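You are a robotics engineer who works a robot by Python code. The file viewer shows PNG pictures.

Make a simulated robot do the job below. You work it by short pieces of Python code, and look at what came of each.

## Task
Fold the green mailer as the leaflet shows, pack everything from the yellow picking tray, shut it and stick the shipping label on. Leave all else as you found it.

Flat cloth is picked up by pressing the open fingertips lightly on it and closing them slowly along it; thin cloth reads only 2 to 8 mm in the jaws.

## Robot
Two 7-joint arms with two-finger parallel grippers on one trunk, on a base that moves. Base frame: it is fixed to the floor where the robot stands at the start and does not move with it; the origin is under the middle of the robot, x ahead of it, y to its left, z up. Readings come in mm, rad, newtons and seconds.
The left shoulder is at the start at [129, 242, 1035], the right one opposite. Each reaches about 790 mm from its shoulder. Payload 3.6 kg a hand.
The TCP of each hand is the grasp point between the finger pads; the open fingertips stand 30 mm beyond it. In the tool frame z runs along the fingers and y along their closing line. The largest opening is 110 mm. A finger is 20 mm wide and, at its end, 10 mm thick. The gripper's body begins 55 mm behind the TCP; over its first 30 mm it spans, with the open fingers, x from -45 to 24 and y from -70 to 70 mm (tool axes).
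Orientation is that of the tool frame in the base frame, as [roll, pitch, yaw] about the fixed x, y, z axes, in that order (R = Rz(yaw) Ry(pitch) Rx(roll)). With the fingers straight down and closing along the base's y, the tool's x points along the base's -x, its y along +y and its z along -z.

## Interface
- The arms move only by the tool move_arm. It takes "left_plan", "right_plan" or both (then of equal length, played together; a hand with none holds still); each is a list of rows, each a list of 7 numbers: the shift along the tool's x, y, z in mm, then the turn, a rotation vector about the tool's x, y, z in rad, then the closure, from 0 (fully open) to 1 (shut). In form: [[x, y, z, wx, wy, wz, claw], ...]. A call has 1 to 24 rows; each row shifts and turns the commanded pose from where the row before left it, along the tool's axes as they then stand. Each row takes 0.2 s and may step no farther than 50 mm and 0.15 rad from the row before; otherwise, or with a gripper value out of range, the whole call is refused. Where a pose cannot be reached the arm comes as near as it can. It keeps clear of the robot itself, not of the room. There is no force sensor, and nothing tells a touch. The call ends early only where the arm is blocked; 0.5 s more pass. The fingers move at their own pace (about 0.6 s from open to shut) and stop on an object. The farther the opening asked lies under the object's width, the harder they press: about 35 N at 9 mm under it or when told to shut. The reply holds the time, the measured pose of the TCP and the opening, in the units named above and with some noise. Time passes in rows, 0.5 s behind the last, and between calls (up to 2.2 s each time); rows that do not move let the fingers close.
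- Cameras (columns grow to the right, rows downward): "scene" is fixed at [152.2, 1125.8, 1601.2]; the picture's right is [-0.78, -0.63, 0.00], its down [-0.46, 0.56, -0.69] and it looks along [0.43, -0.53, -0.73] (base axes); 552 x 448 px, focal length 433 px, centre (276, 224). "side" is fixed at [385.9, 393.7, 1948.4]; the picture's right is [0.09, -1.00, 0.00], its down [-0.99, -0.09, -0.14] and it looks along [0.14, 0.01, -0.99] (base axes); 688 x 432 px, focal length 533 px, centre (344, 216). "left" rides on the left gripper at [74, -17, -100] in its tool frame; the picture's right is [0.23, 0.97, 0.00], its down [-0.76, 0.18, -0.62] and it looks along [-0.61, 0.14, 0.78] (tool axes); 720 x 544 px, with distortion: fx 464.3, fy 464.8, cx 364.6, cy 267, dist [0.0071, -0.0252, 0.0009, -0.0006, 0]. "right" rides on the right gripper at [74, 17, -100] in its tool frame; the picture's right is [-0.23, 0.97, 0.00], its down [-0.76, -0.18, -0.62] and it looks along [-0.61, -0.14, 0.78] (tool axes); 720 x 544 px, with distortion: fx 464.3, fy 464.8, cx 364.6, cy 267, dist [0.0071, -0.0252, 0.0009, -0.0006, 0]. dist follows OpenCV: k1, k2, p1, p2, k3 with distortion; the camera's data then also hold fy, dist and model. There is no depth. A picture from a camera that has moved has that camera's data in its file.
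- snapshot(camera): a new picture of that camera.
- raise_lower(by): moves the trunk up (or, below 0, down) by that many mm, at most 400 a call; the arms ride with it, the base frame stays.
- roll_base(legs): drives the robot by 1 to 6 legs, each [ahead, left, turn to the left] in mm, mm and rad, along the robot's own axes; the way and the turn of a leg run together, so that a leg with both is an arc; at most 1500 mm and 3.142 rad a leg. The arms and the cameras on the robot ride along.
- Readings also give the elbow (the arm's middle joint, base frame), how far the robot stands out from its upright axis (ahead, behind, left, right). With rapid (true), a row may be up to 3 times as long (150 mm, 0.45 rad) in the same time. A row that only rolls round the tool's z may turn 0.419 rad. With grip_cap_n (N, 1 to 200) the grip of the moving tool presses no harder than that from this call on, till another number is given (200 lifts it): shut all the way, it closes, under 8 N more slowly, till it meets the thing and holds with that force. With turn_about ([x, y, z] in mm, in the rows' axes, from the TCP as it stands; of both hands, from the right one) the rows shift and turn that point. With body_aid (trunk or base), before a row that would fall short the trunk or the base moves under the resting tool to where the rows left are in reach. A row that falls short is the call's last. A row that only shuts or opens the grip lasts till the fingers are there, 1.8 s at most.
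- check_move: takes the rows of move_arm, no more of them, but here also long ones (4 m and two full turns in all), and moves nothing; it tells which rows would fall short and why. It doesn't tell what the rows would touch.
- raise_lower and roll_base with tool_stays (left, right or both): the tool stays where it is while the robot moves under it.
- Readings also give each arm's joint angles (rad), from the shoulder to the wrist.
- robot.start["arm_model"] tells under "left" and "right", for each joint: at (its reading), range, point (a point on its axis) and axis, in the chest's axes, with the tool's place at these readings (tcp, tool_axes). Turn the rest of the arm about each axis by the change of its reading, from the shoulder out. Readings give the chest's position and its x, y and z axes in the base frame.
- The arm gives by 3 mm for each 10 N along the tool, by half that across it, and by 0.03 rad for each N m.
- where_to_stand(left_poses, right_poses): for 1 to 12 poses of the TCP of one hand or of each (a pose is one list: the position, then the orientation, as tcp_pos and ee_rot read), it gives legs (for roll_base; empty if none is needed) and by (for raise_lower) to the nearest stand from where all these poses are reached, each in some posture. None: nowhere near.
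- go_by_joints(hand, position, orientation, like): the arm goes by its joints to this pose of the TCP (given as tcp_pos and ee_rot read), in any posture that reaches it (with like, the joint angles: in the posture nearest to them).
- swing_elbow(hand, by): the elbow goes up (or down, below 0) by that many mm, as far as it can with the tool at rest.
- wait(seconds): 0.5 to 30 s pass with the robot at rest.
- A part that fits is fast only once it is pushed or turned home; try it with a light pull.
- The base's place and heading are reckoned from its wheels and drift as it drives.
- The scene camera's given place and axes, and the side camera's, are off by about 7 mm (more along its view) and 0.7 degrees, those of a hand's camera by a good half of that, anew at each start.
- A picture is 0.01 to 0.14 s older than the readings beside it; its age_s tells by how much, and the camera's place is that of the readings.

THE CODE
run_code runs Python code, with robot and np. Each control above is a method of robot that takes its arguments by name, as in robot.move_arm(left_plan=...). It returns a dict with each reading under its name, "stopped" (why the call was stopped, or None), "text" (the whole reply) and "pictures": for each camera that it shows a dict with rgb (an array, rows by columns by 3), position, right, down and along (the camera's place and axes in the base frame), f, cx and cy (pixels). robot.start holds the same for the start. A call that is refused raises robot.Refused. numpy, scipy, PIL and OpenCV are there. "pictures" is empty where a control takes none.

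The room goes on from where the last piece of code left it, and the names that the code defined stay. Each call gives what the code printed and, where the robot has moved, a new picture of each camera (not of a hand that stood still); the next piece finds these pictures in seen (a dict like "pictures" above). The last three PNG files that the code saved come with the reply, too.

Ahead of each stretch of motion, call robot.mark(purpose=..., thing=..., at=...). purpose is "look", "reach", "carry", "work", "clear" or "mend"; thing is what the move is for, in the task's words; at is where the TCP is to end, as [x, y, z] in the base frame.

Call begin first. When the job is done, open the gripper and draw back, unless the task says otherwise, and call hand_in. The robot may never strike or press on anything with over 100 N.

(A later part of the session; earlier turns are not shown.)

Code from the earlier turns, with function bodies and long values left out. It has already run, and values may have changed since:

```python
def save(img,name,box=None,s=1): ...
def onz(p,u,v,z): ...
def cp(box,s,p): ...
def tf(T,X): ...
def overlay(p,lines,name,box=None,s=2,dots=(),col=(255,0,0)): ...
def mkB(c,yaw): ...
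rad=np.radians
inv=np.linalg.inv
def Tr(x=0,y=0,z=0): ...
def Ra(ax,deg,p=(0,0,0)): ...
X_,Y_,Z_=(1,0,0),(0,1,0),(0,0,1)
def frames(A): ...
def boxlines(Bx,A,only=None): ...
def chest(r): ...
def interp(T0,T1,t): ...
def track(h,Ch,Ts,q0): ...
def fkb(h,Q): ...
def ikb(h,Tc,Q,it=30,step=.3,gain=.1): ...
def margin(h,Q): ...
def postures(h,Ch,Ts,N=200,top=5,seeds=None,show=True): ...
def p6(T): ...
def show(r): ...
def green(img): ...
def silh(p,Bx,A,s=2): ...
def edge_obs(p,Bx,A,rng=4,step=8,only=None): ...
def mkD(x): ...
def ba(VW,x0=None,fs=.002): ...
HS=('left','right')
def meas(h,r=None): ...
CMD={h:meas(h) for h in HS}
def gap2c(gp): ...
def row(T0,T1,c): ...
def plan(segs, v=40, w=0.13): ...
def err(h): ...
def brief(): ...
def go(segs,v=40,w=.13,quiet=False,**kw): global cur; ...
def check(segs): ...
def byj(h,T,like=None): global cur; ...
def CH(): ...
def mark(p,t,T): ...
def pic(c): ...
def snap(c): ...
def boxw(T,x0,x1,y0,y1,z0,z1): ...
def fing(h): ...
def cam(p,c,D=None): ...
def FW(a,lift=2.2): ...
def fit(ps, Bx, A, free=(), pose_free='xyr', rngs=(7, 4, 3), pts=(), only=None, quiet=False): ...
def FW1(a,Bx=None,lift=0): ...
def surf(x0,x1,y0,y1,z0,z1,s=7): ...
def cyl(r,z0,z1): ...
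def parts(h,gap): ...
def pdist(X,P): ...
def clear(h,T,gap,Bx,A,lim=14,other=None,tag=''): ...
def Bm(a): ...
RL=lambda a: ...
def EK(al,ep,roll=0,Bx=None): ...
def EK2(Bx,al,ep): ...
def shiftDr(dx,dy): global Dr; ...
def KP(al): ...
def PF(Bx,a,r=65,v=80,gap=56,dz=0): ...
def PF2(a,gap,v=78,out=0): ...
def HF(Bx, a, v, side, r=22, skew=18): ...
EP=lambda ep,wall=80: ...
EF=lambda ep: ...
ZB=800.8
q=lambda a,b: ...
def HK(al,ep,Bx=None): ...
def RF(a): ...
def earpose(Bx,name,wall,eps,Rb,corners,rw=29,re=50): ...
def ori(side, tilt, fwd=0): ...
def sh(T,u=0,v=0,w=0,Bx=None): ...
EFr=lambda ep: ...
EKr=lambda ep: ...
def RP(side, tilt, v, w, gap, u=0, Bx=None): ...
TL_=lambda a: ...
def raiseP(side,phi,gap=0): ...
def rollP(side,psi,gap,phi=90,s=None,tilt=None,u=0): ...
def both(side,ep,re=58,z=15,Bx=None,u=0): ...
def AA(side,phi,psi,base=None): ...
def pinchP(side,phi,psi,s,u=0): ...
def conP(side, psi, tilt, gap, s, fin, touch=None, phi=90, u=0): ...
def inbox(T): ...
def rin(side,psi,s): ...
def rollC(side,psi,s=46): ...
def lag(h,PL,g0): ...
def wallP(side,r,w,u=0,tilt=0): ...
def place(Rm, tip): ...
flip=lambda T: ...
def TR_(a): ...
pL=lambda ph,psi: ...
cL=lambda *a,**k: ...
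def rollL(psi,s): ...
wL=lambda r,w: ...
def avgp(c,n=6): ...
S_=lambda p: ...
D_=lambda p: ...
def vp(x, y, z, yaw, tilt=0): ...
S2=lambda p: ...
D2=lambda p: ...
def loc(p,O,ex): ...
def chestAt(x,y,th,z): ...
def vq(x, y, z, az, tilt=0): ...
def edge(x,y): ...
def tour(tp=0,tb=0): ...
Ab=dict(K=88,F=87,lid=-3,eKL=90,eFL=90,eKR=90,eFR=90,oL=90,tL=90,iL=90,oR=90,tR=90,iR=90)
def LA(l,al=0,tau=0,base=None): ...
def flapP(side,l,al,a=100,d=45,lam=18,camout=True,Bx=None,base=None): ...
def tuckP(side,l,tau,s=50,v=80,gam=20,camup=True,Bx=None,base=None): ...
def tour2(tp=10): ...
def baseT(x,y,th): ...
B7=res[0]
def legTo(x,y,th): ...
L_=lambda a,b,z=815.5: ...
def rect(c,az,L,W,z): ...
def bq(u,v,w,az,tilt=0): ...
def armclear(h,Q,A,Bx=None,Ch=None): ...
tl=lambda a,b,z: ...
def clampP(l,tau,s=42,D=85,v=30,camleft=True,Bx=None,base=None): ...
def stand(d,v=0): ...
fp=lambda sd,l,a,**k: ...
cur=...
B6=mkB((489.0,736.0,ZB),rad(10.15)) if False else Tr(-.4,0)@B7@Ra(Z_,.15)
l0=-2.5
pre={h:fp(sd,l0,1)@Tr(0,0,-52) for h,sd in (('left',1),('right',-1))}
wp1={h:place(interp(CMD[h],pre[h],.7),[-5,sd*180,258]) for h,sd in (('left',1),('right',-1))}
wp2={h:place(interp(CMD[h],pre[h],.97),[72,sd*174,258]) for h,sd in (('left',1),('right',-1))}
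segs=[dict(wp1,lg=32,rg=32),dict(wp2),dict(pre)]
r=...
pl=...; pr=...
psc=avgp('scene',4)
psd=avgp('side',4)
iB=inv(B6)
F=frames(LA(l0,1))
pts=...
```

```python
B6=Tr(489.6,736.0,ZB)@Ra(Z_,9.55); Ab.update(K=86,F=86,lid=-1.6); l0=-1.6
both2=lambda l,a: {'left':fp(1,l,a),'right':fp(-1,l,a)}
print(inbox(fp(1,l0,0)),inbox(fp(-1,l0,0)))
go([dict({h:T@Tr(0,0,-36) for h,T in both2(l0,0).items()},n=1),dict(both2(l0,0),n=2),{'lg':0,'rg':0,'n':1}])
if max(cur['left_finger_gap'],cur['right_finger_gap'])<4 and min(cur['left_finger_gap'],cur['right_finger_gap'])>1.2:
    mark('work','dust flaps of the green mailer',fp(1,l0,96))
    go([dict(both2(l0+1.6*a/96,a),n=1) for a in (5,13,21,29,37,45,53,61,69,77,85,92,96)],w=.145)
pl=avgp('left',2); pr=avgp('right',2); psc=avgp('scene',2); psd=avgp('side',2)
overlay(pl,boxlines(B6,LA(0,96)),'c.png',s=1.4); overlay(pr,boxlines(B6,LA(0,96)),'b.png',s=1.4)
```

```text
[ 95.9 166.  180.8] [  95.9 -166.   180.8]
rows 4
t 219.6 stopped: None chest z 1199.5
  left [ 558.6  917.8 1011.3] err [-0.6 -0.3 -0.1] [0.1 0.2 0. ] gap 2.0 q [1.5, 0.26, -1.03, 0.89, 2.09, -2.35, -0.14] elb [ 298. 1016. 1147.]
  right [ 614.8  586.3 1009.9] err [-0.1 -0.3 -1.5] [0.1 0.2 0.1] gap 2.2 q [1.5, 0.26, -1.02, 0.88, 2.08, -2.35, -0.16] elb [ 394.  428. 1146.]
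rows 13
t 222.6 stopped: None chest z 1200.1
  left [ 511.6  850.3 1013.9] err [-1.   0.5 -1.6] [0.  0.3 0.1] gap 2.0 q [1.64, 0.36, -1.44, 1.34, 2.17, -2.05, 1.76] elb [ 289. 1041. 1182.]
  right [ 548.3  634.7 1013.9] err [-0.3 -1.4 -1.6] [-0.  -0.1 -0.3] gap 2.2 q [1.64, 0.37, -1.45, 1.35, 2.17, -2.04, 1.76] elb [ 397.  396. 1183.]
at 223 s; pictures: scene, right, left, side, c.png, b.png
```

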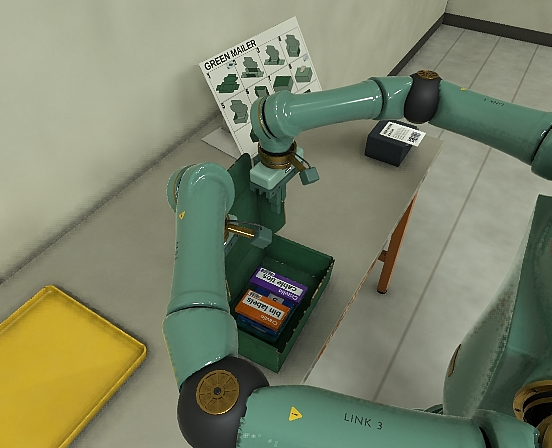

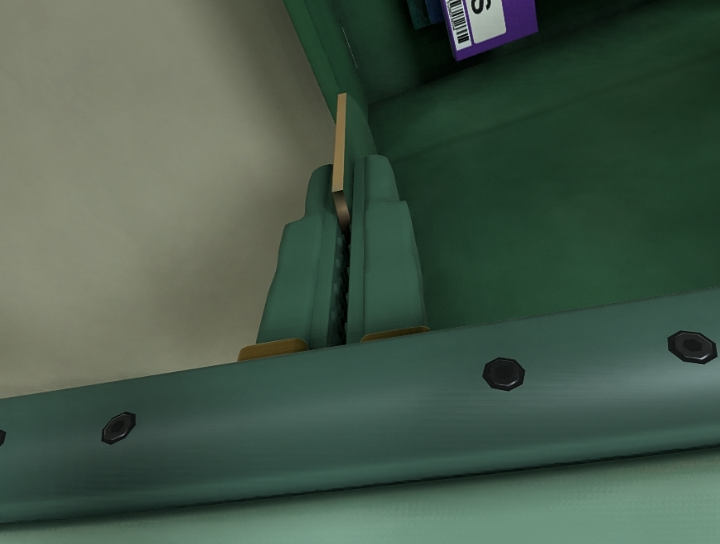

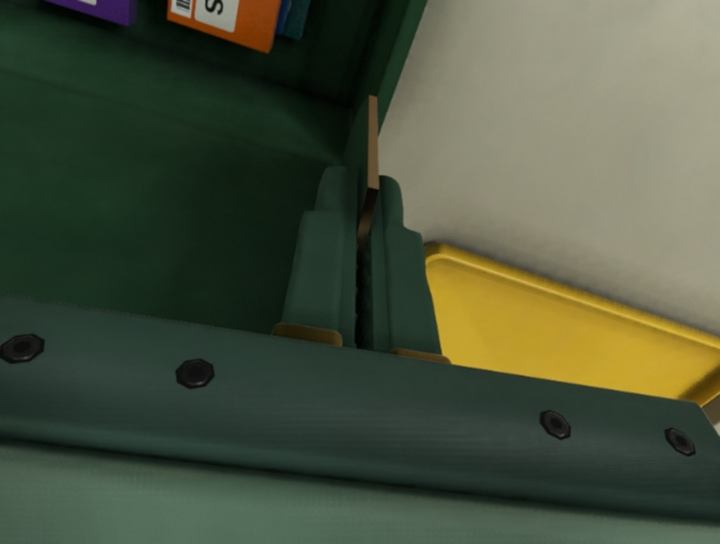

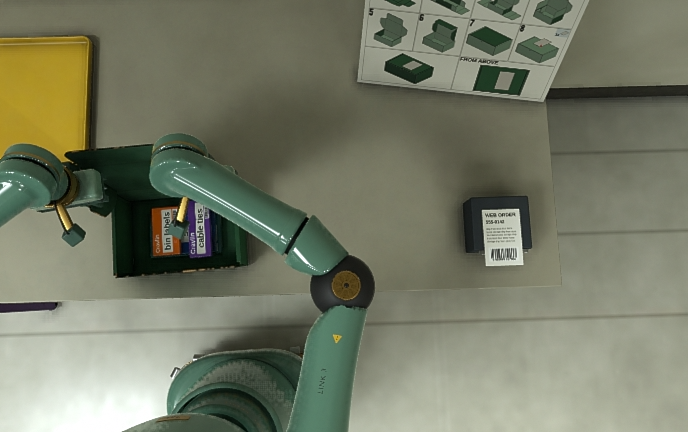

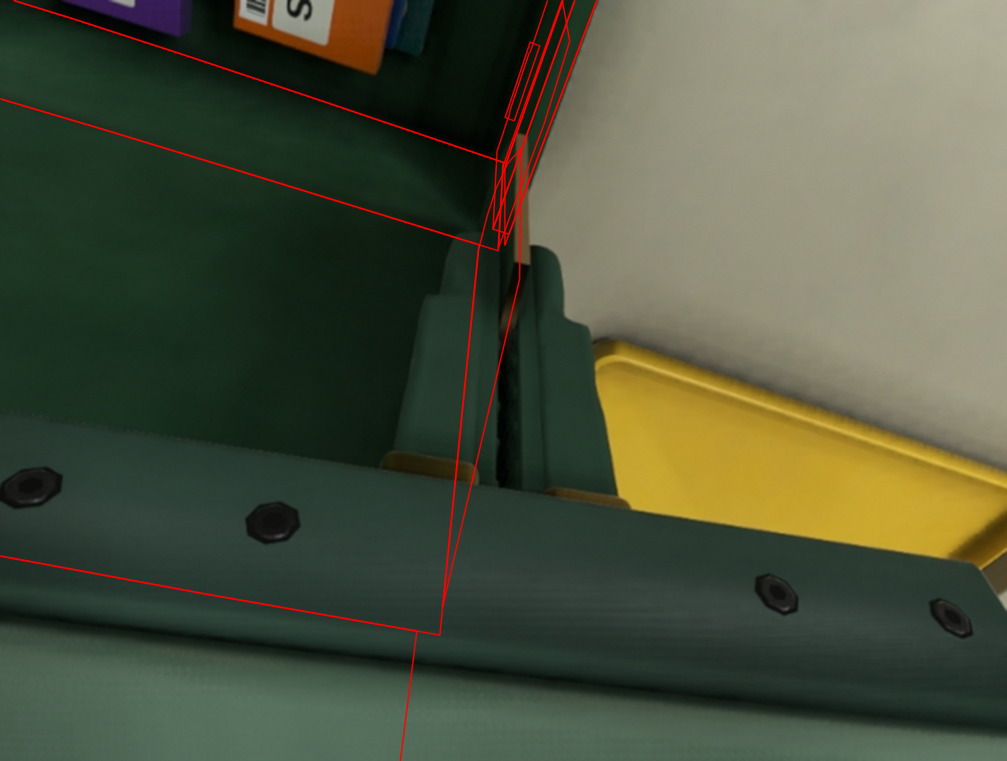

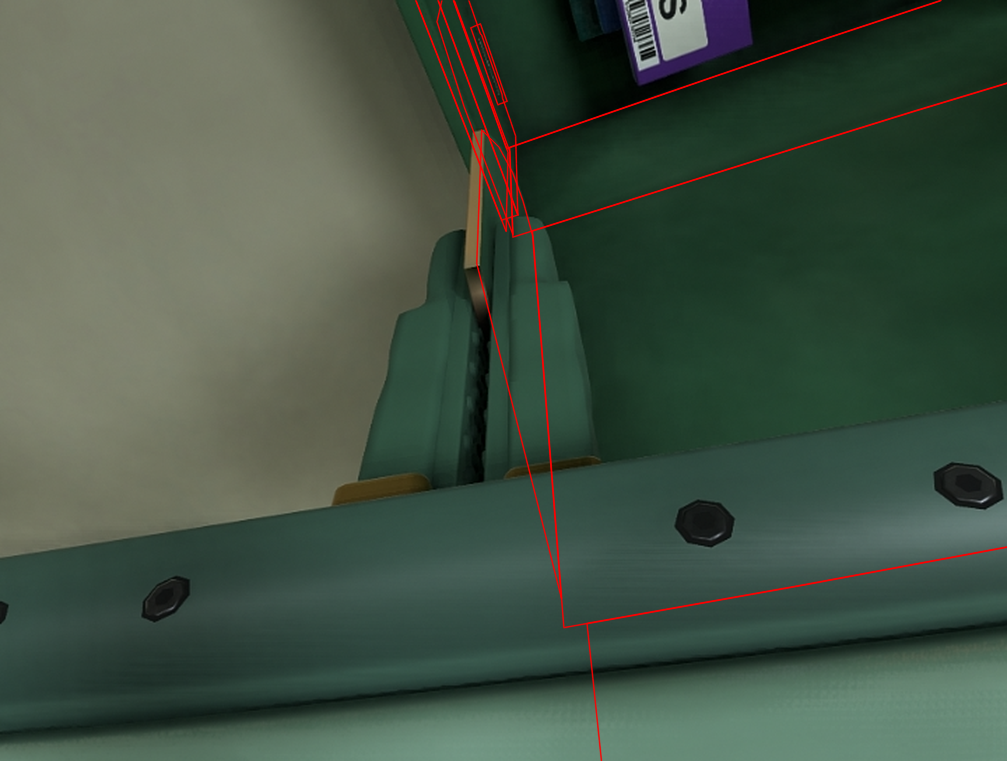

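```python
mark('work','lid of the green mailer',fp(1,53,95))
go([dict(both2(l,96),n=1) for l in (5,12,19,26,32)],w=.145)
pl=avgp('left',2); pr=avgp('right',2); psc=avgp('scene',3); psd=avgp('side',3)
overlay(psc,boxlines(B6,LA(32,96)),'b.png',box=(170,170,370,390),s=5)
overlay(psd,boxlines(B6,LA(32,96)),'a.png',box=(80,150,290,300),s=5)
```

```text
rows 5
t 224.2 stopped: None chest z 1202.1
  left [453.3 837.1 985.9] err [ 3.7 -2.  14.3] [ 0.2 -1.5  1.3] gap 2.6 q [1.51, 0.57, -1.54, 2.07, 1.41, -1.89, 2.23] elb [ 250. 1096. 1145.]
  right [488.8 624.6 985.3] err [ 3.3 -0.8 13.7] [ 0.2 -1.2  0.1] gap 2.4 q [1.51, 0.6, -1.53, 2.08, 1.4, -1.86, 2.18] elb [ 372.  326. 1144.]
at 224 s; pictures: scene, right, left, side, b.png, a.png
```

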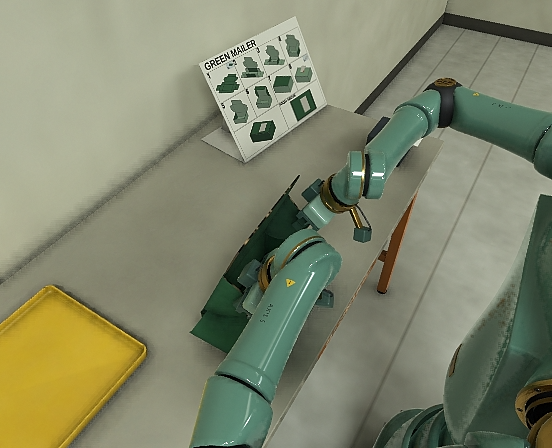

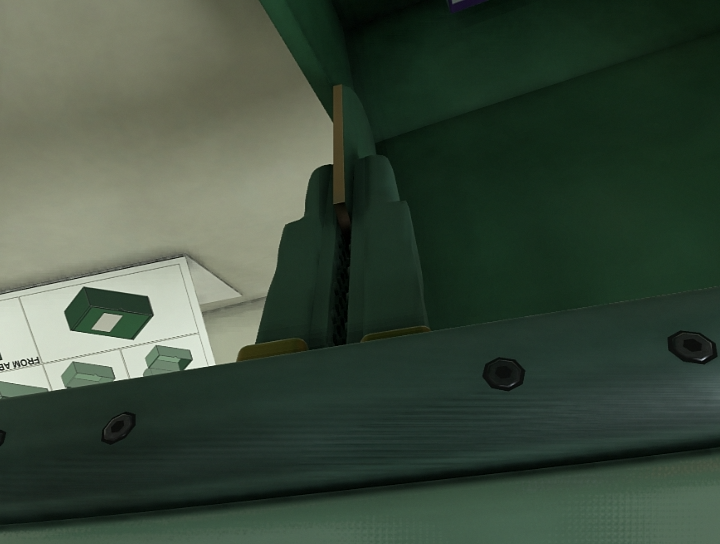

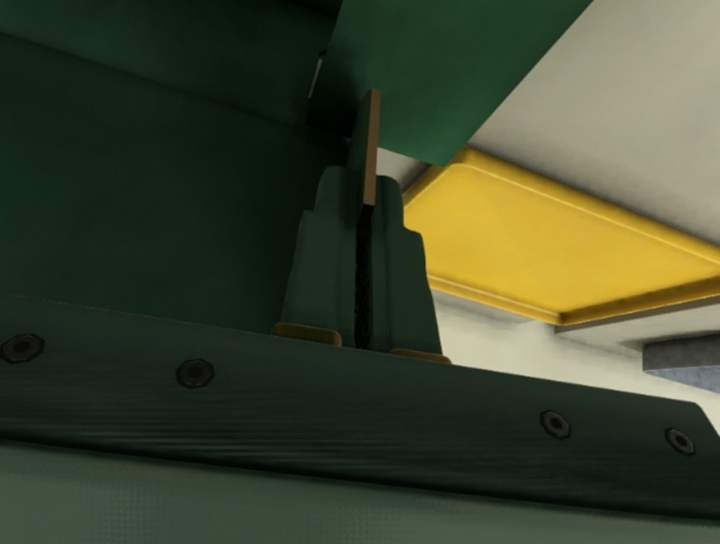

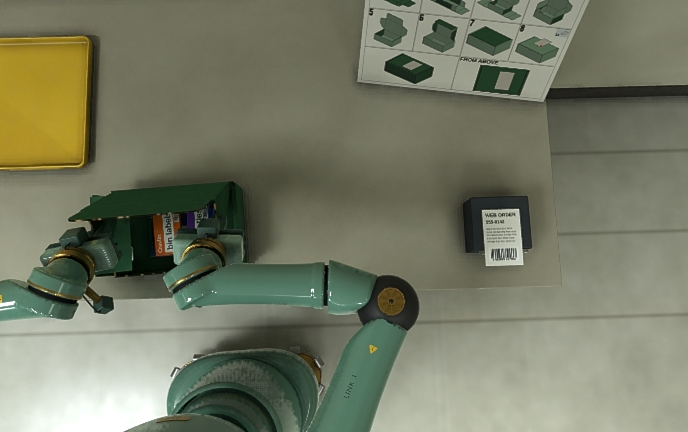

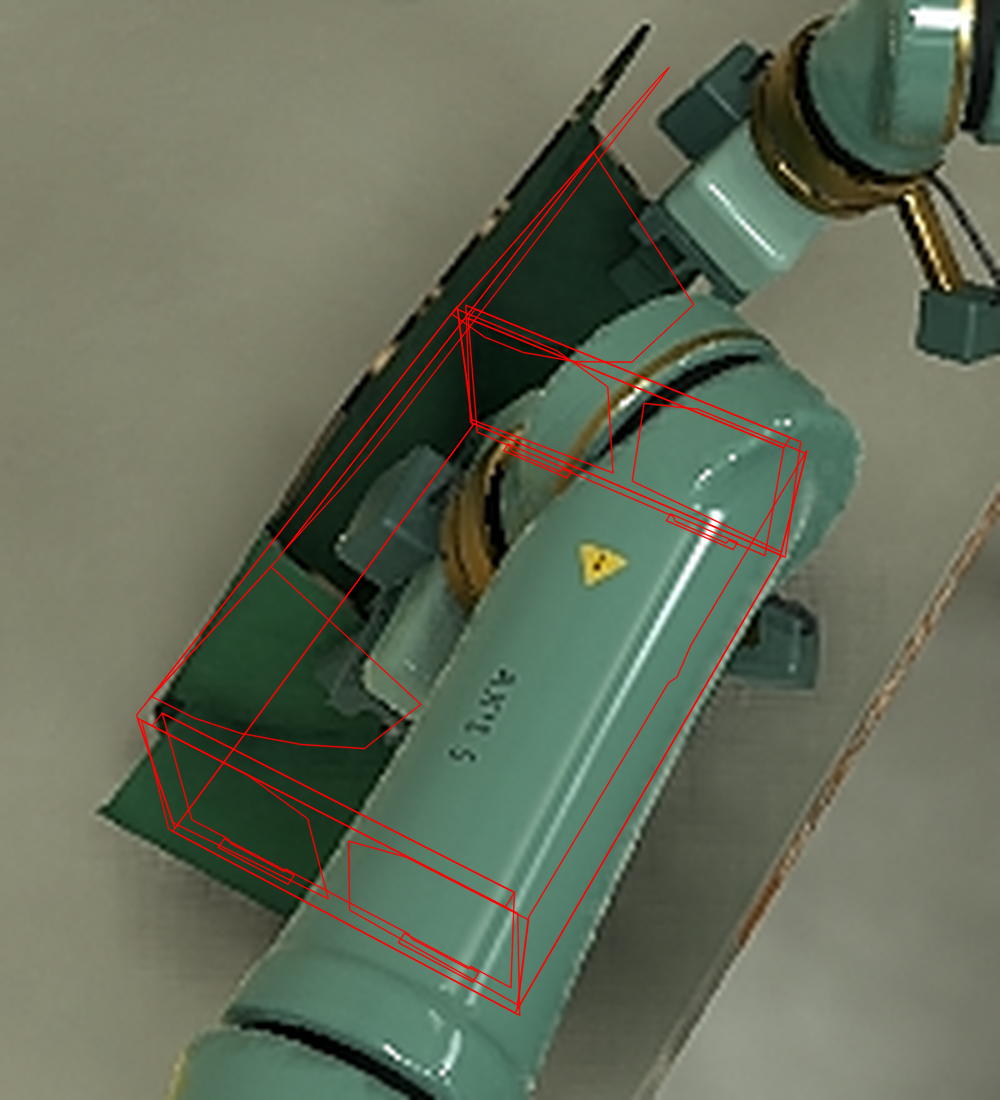

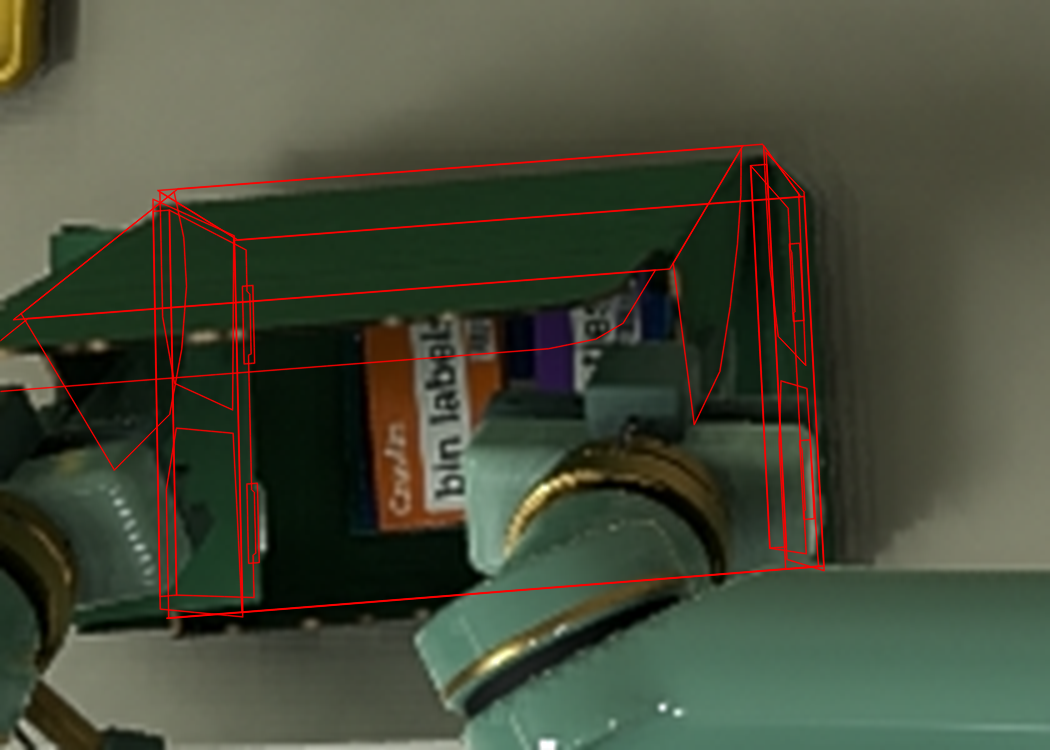

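```python
br=lambda im,k: np.clip(im.astype(float)*k,0,255).astype(np.uint8)
pl=avgp('left',5); pr=avgp('right',5); psc=avgp('scene',6); psd=avgp('side',6)
save(br(pl['rgb'],3.2),'c.png',box=(220,0,520,230),s=4)
save(br(pr['rgb'],3.2),'b.png',box=(220,0,520,230),s=4)
save(br(psd['rgb'],2.0),'a.png',box=(60,165,270,295),s=6)
```

```text
at 224 s; pictures: c.png, b.png, a.png
```

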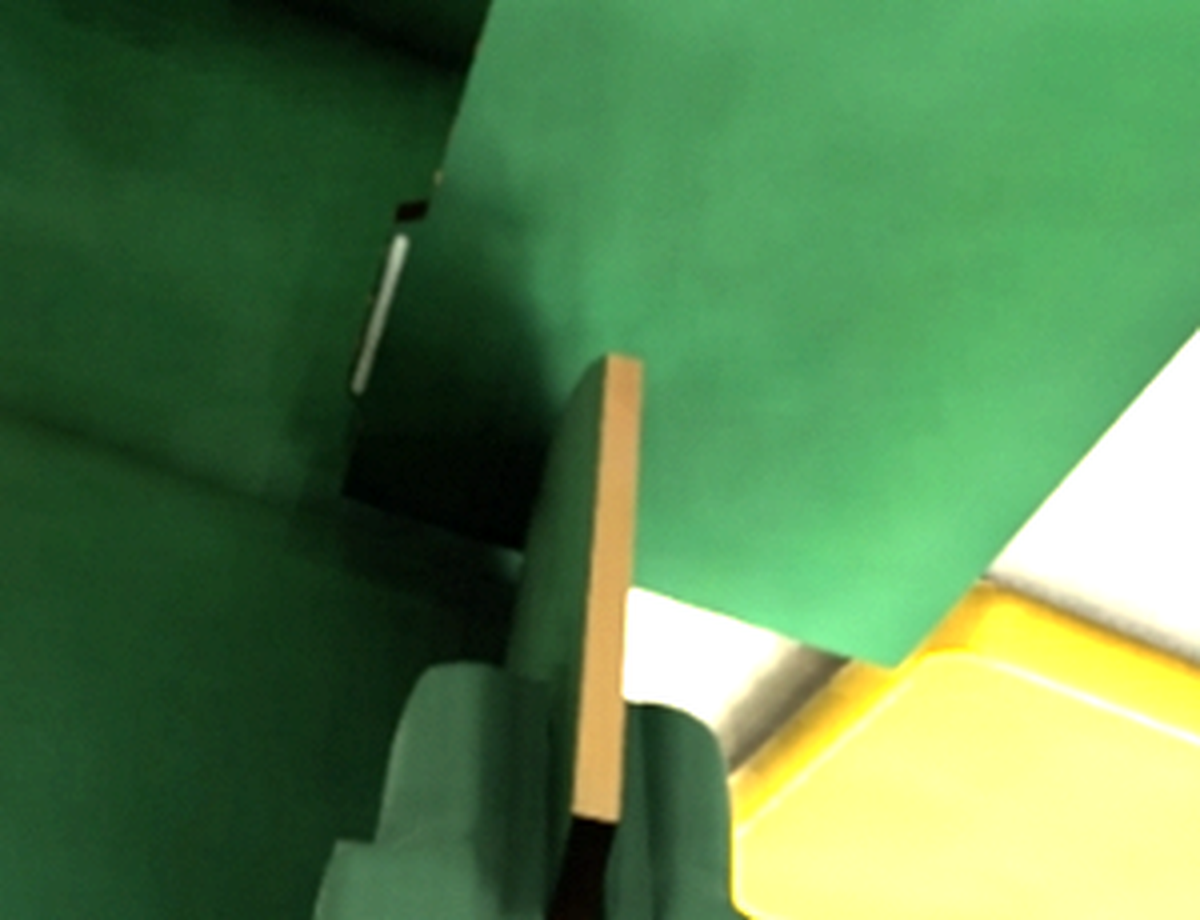

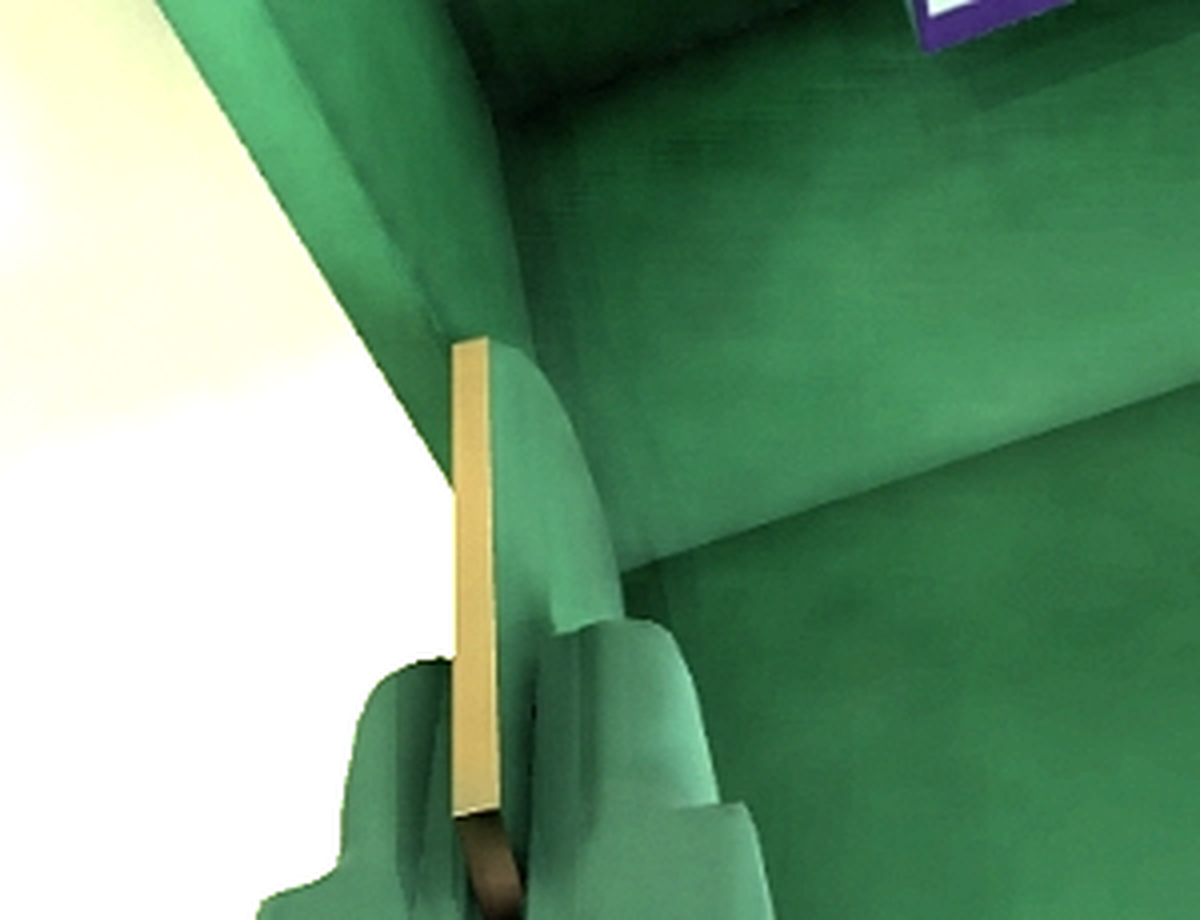

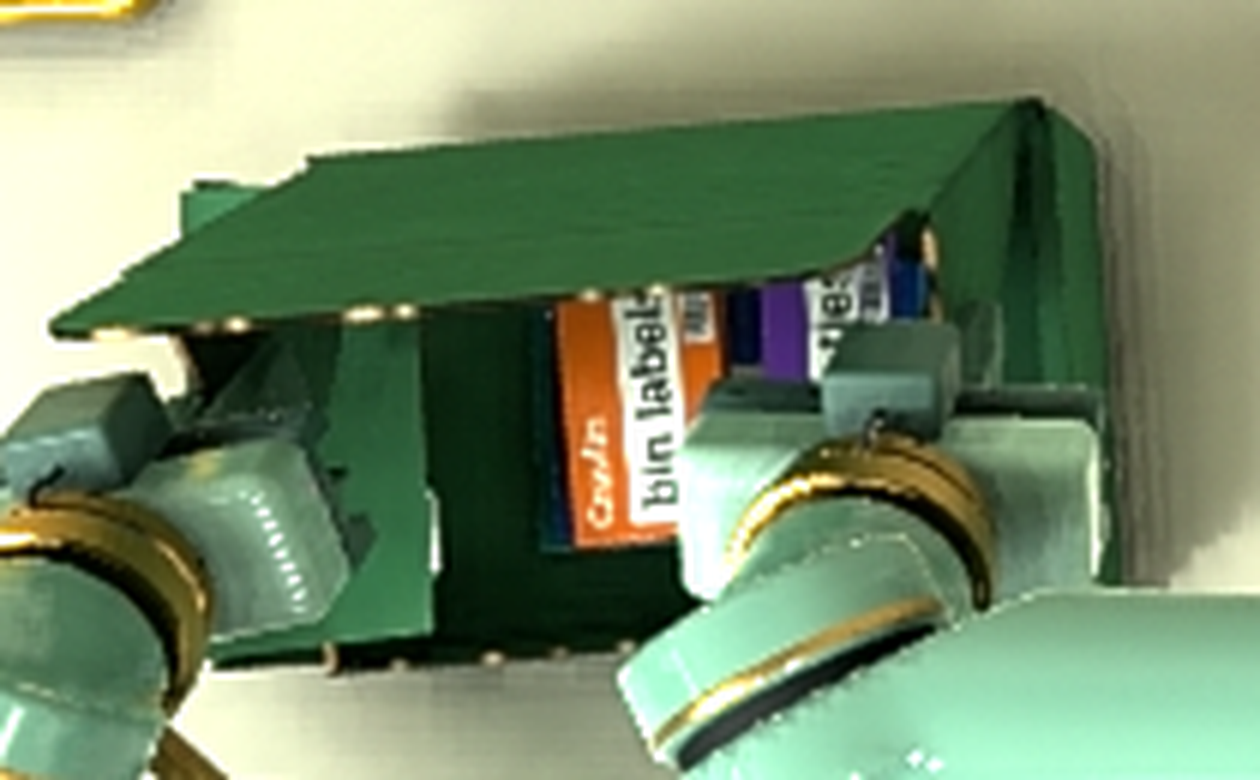

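```python
print([k for k in cur.keys()])
Ax_=dict(LA(22,96),K=88,oL=52,tL=56,iL=56)
res=fit([psc,psd],B6,Ax_,free=('K','lid','F','oL','iL'),rngs=(9,6,4,3),only=['base','F','K','lid','tuck','oL','iL','oR','tR'])
overlay(psc,boxlines(*res),'b.png',box=(170,170,370,390),s=5)
overlay(psd,boxlines(*res),'a.png',box=(60,165,270,295),s=6)
Fr=frames(res[1]); print('hinge',tf(inv(B6)@res[0]@Fr['lid'],[162,0,0]))
for h,sd in (('left',1),('right',-1)):
    X=inv(res[0]@Fr['dL' if sd>0 else 'dR'])@meas(h); print(h,np.round(X[:3,3]+30*X[:3,2]-[162,sd*114,0],1),np.round(X[:3,2],2))
```

```text
['stopped', 'text', 'time_s', 'left_tcp_pos', 'left_ee_rot', 'left_finger_gap', 'left_joint angles', 'left_elbow', 'right_tcp_pos', 'right_ee_rot', 'right_finger_gap', 'right_joint angles', 'right_elbow', "left joints allow a turn about the tool's z of", "right joints allow a turn about the tool's z of", 'trunk travel left (down, up)', 'robot x, y, heading', 'stands out', 'chest position', 'chest axes', 'pictures']
n [108, 157] rms 0.85 pos [486.8 732.8 800.8] rpy [0.  0.  9.4] {'K': (87.9, 0.3), 'lid': (25.5, 0.4), 'F': (86.0, 50.0), 'oL': (61.6, 0.5), 'iL': (66.5, 7.4)}
hinge [80.2 -2.9 81.4]
left [105.1  45.2   0.3] [-1.  -0.2 -0. ]
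right [104.4 -45.6   2.1] [-1.   0.2  0. ]
at 224 s; pictures: b.png, a.png
```

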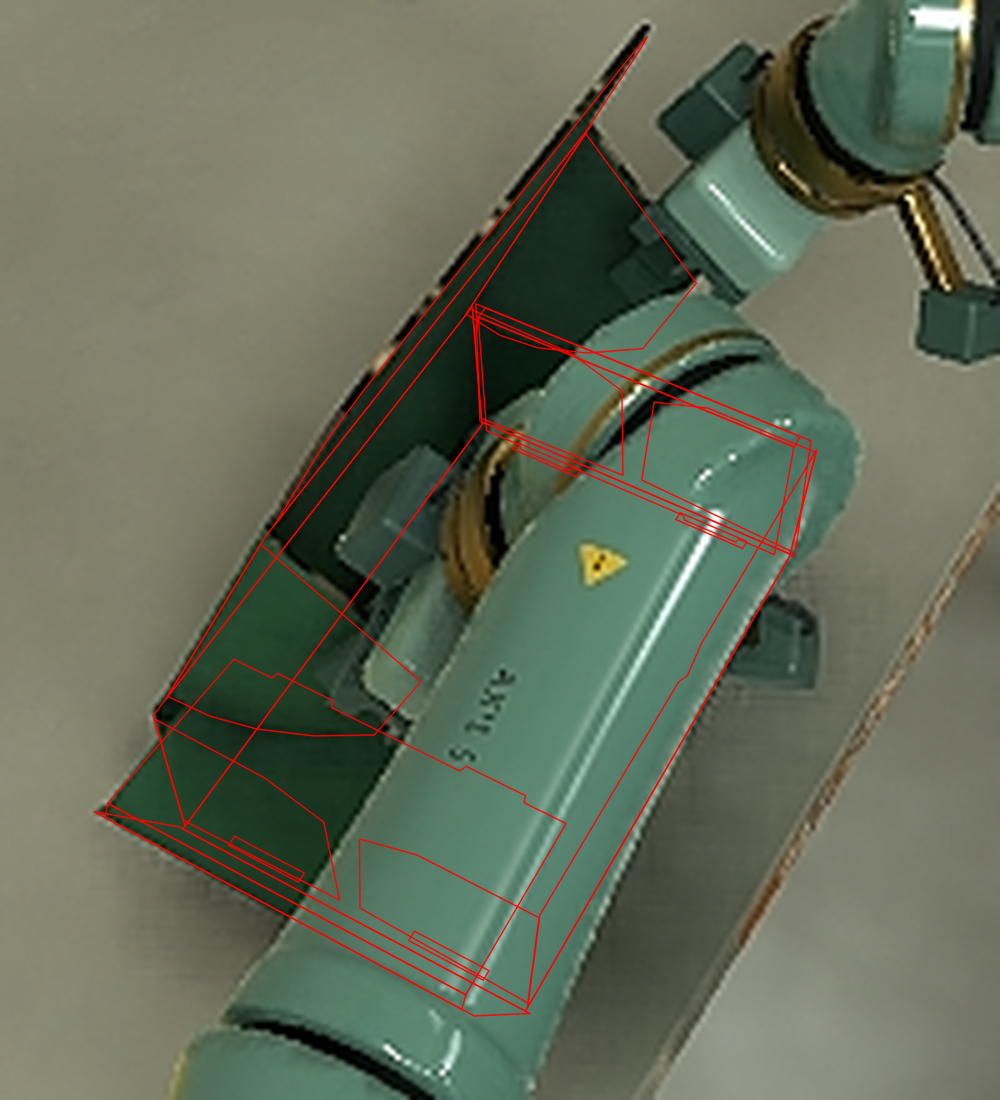

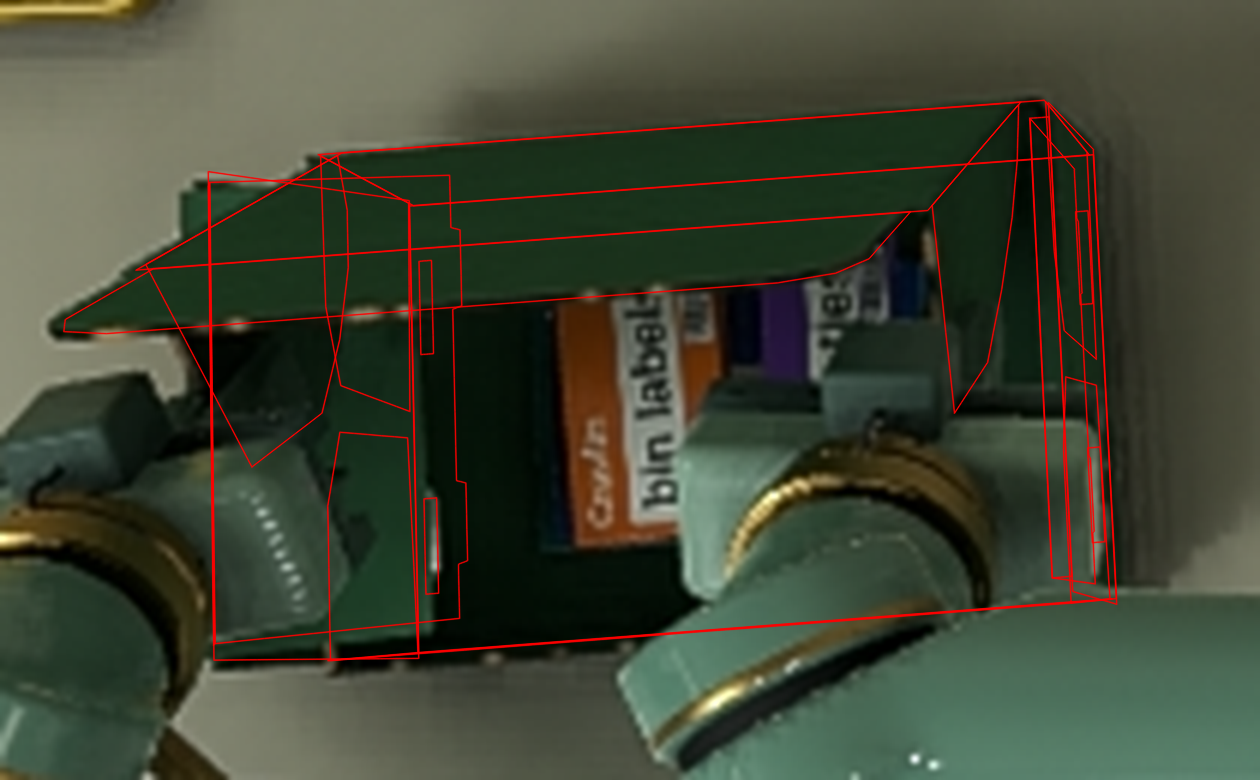

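```python
Bh=Tr(0,0,0)@B6
hg=np.array([80.5,0,81.4])
def lidrot(T,deg,Bx=None,h=None):
    Bx=B6 if Bx is None else Bx; return Bx@Ra(Y_,-deg,hg if h is None else h)@inv(Bx)@T     # deg>0 shuts
M={h:meas(h) for h in HS}
print(inbox(M['left']),inbox(lidrot(M['left'],-23)))
mark('mend','lid of the green mailer',lidrot(M['left'],-23))
segs=[{h:interp(CMD[h],M[h],.6) for h in HS},{h:lidrot(M[h],-2) for h in HS}]+[{h:lidrot(M[h],-a) for h in HS} for a in (8,14,19,23)]
go([dict(s,n=1) for s in segs],w=.145)
pl=avgp('left',3); pr=avgp('right',3); psc=avgp('scene',4); psd=avgp('side',4)
save(br(pl['rgb'],2.4),'c.png',s=1.5)
save(br(psd['rgb'],1.6),'a.png',box=(60,135,270,295),s=5)
save(br(psc['rgb'],1.5),'b.png',box=(160,170,370,400),s=5)
```

```text
[ -2.5 106.3 160.1] [ 34.8 106.3 186.3]
rows 6
t 225.8 stopped: None chest z 1200.3
  left [ 500.1  845.5 1016. ] err [-1.   0.4 -0.5] [ 0.3 -0.1  0.3] gap 1.8 q [1.64, 0.44, -1.46, 1.59, 1.97, -1.95, 1.9] elb [ 277. 1065. 1185.]
  right [ 535.7  632.9 1017.1] err [-0.7  0.2  1. ] [-0.5  0.   0.1] gap 2.1 q [1.64, 0.46, -1.46, 1.59, 1.97, -1.93, 1.84] elb [ 387.  365. 1183.]
at 226 s; pictures: scene, right, left, side, c.png, a.png, b.png
```

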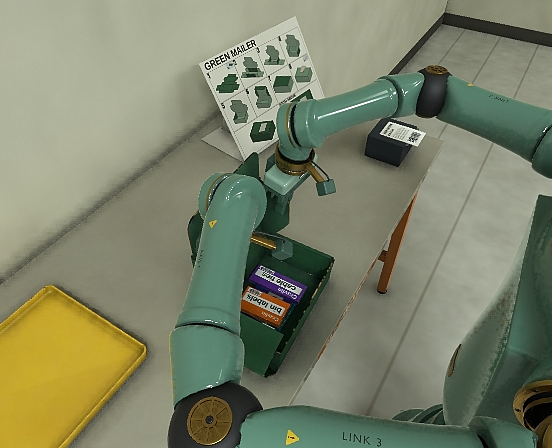

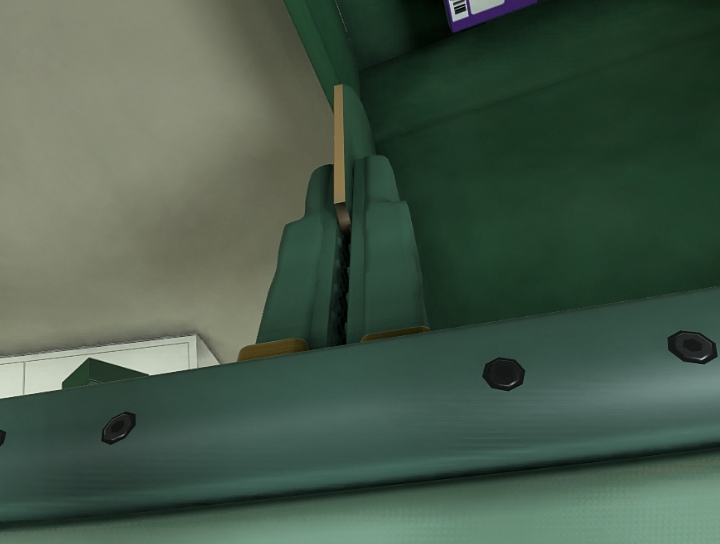

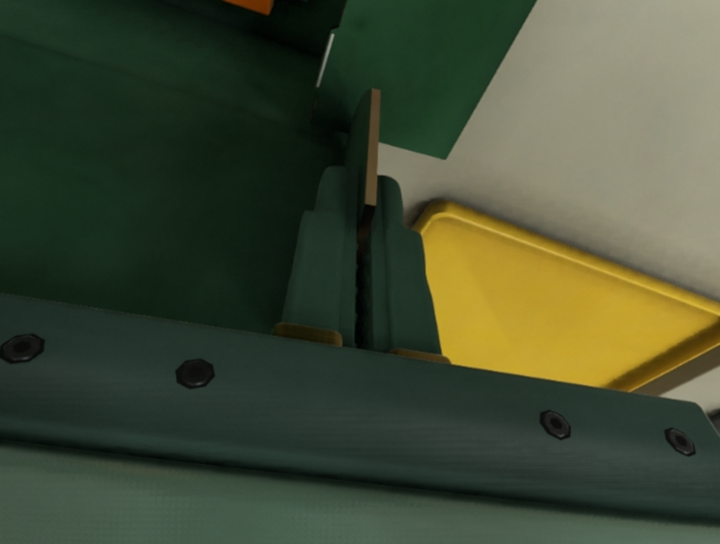

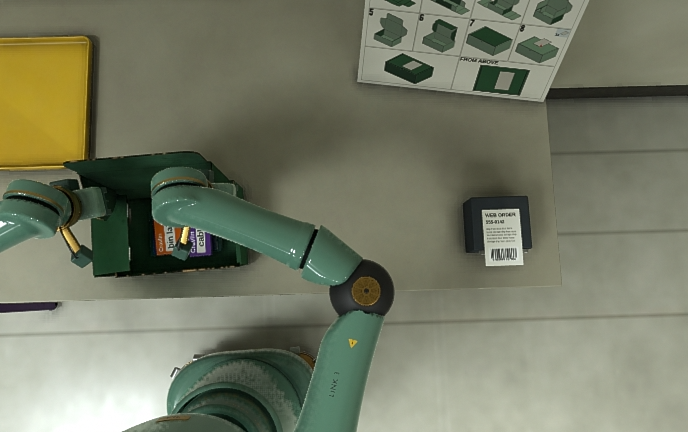

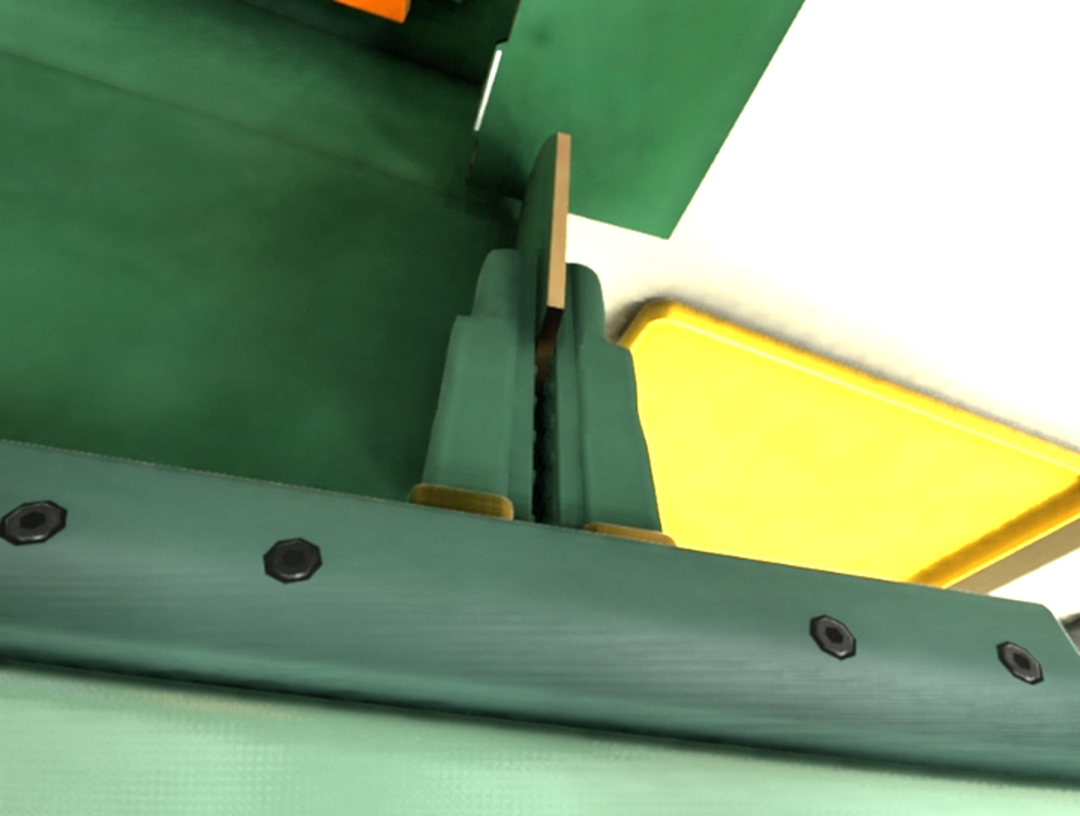

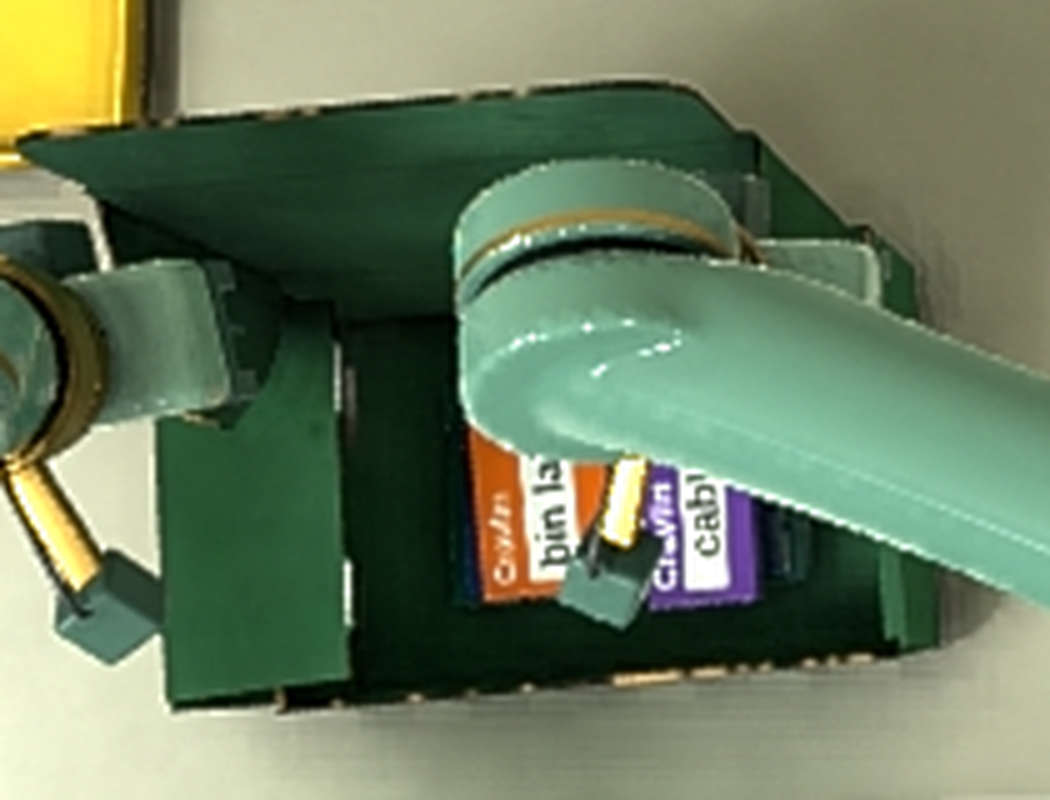

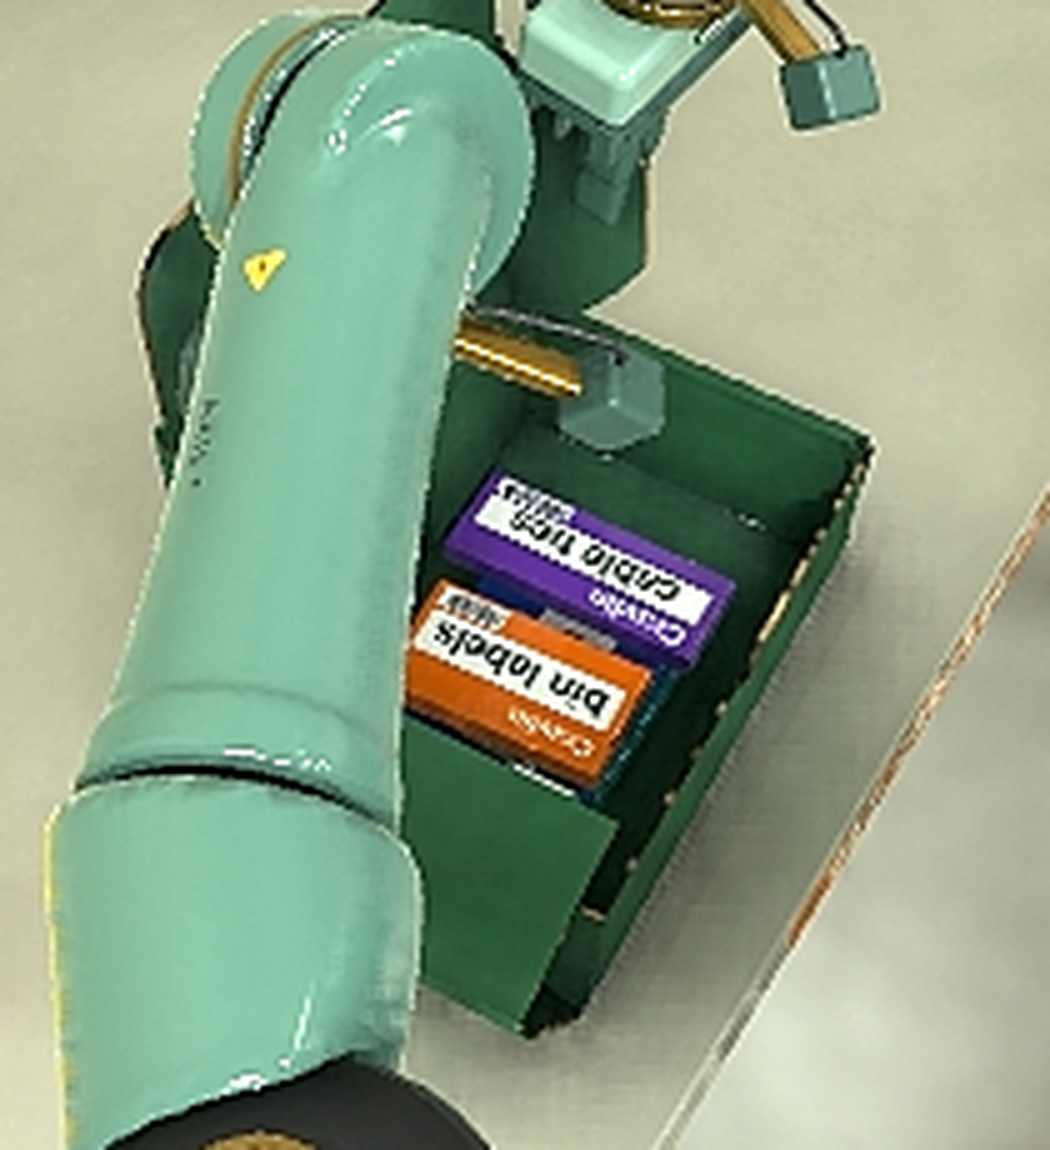

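```python
sd_=lambda p: cp((60,135),5,p); sc_=lambda p: cp((160,170),5,p)
pts=[(psd,'iL',(-77.5,212.5),sd_((168,703))),(psd,'iL',(-75,291),sd_((350,678))),(psd,'iL',(75,291),sd_((332,300))),(psc,'iL',(-77.5,212.5),sc_((521,1035))),(psc,'iL',(-75,291),sc_((615,823)))]
Ax_=dict(LA(2,96),K=87,oL=55,tL=55,iL=55)
res=fit([psc,psd],res[0],Ax_,free=('K','lid','oL','iL'),pts=pts,rngs=(6,4,3),only=['base','F','lid','tuck','oL','iL','oR','tR'])
B8,A8=res; F=frames(A8)
print('crease',tf(F['iL'],[0,212.5,0]),'edge',tf(F['iL'],[0,291,0]))
overlay(psd,boxlines(*res),'a.png',box=(60,135,270,295),s=5)
i8=inv(B8)
print('orange',tf(i8,onz(psd,*sd_((484,600)),ZB+41)).round(1),tf(i8,onz(psc,*sc_((598,778)),ZB+41)).round(1),tf(i8,onz(psc,*sc_((655,668)),ZB+41)).round(1))
print('purple',tf(i8,onz(psc,*sc_((735,582)),ZB+41)).round(1),tf(i8,onz(psc,*sc_((692,657)),ZB+41)).round(1))
print('teal',tf(i8,onz(psd,*sd_((455,604)),ZB+14)).round(1),tf(i8,onz(psd,*sd_((808,575)),ZB+14)).round(1))
```

```text
n [78, 196] rms 1.40 pos [488.2 730.9 800.8] rpy [ 0.   0.  10.4] {'K': (89.9, 0.9), 'lid': (-0.1, 1.3), 'oL': (53.7, 0.4), 'iL': (61.3, 0.8)}
crease [  0.  170.2  72.7] edge [ 0.  92.9 86.2]
orange [-49.1  54.4  41. ] [-51.   54.5  41. ] [-47.8  -1.9  41. ]
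purple [-58.5 -56.4  41. ] [-59.  -13.9  41. ]
teal [-46.9  75.7  14. ] [-48.6 -73.1  14. ]
at 226 s; pictures: a.png
```

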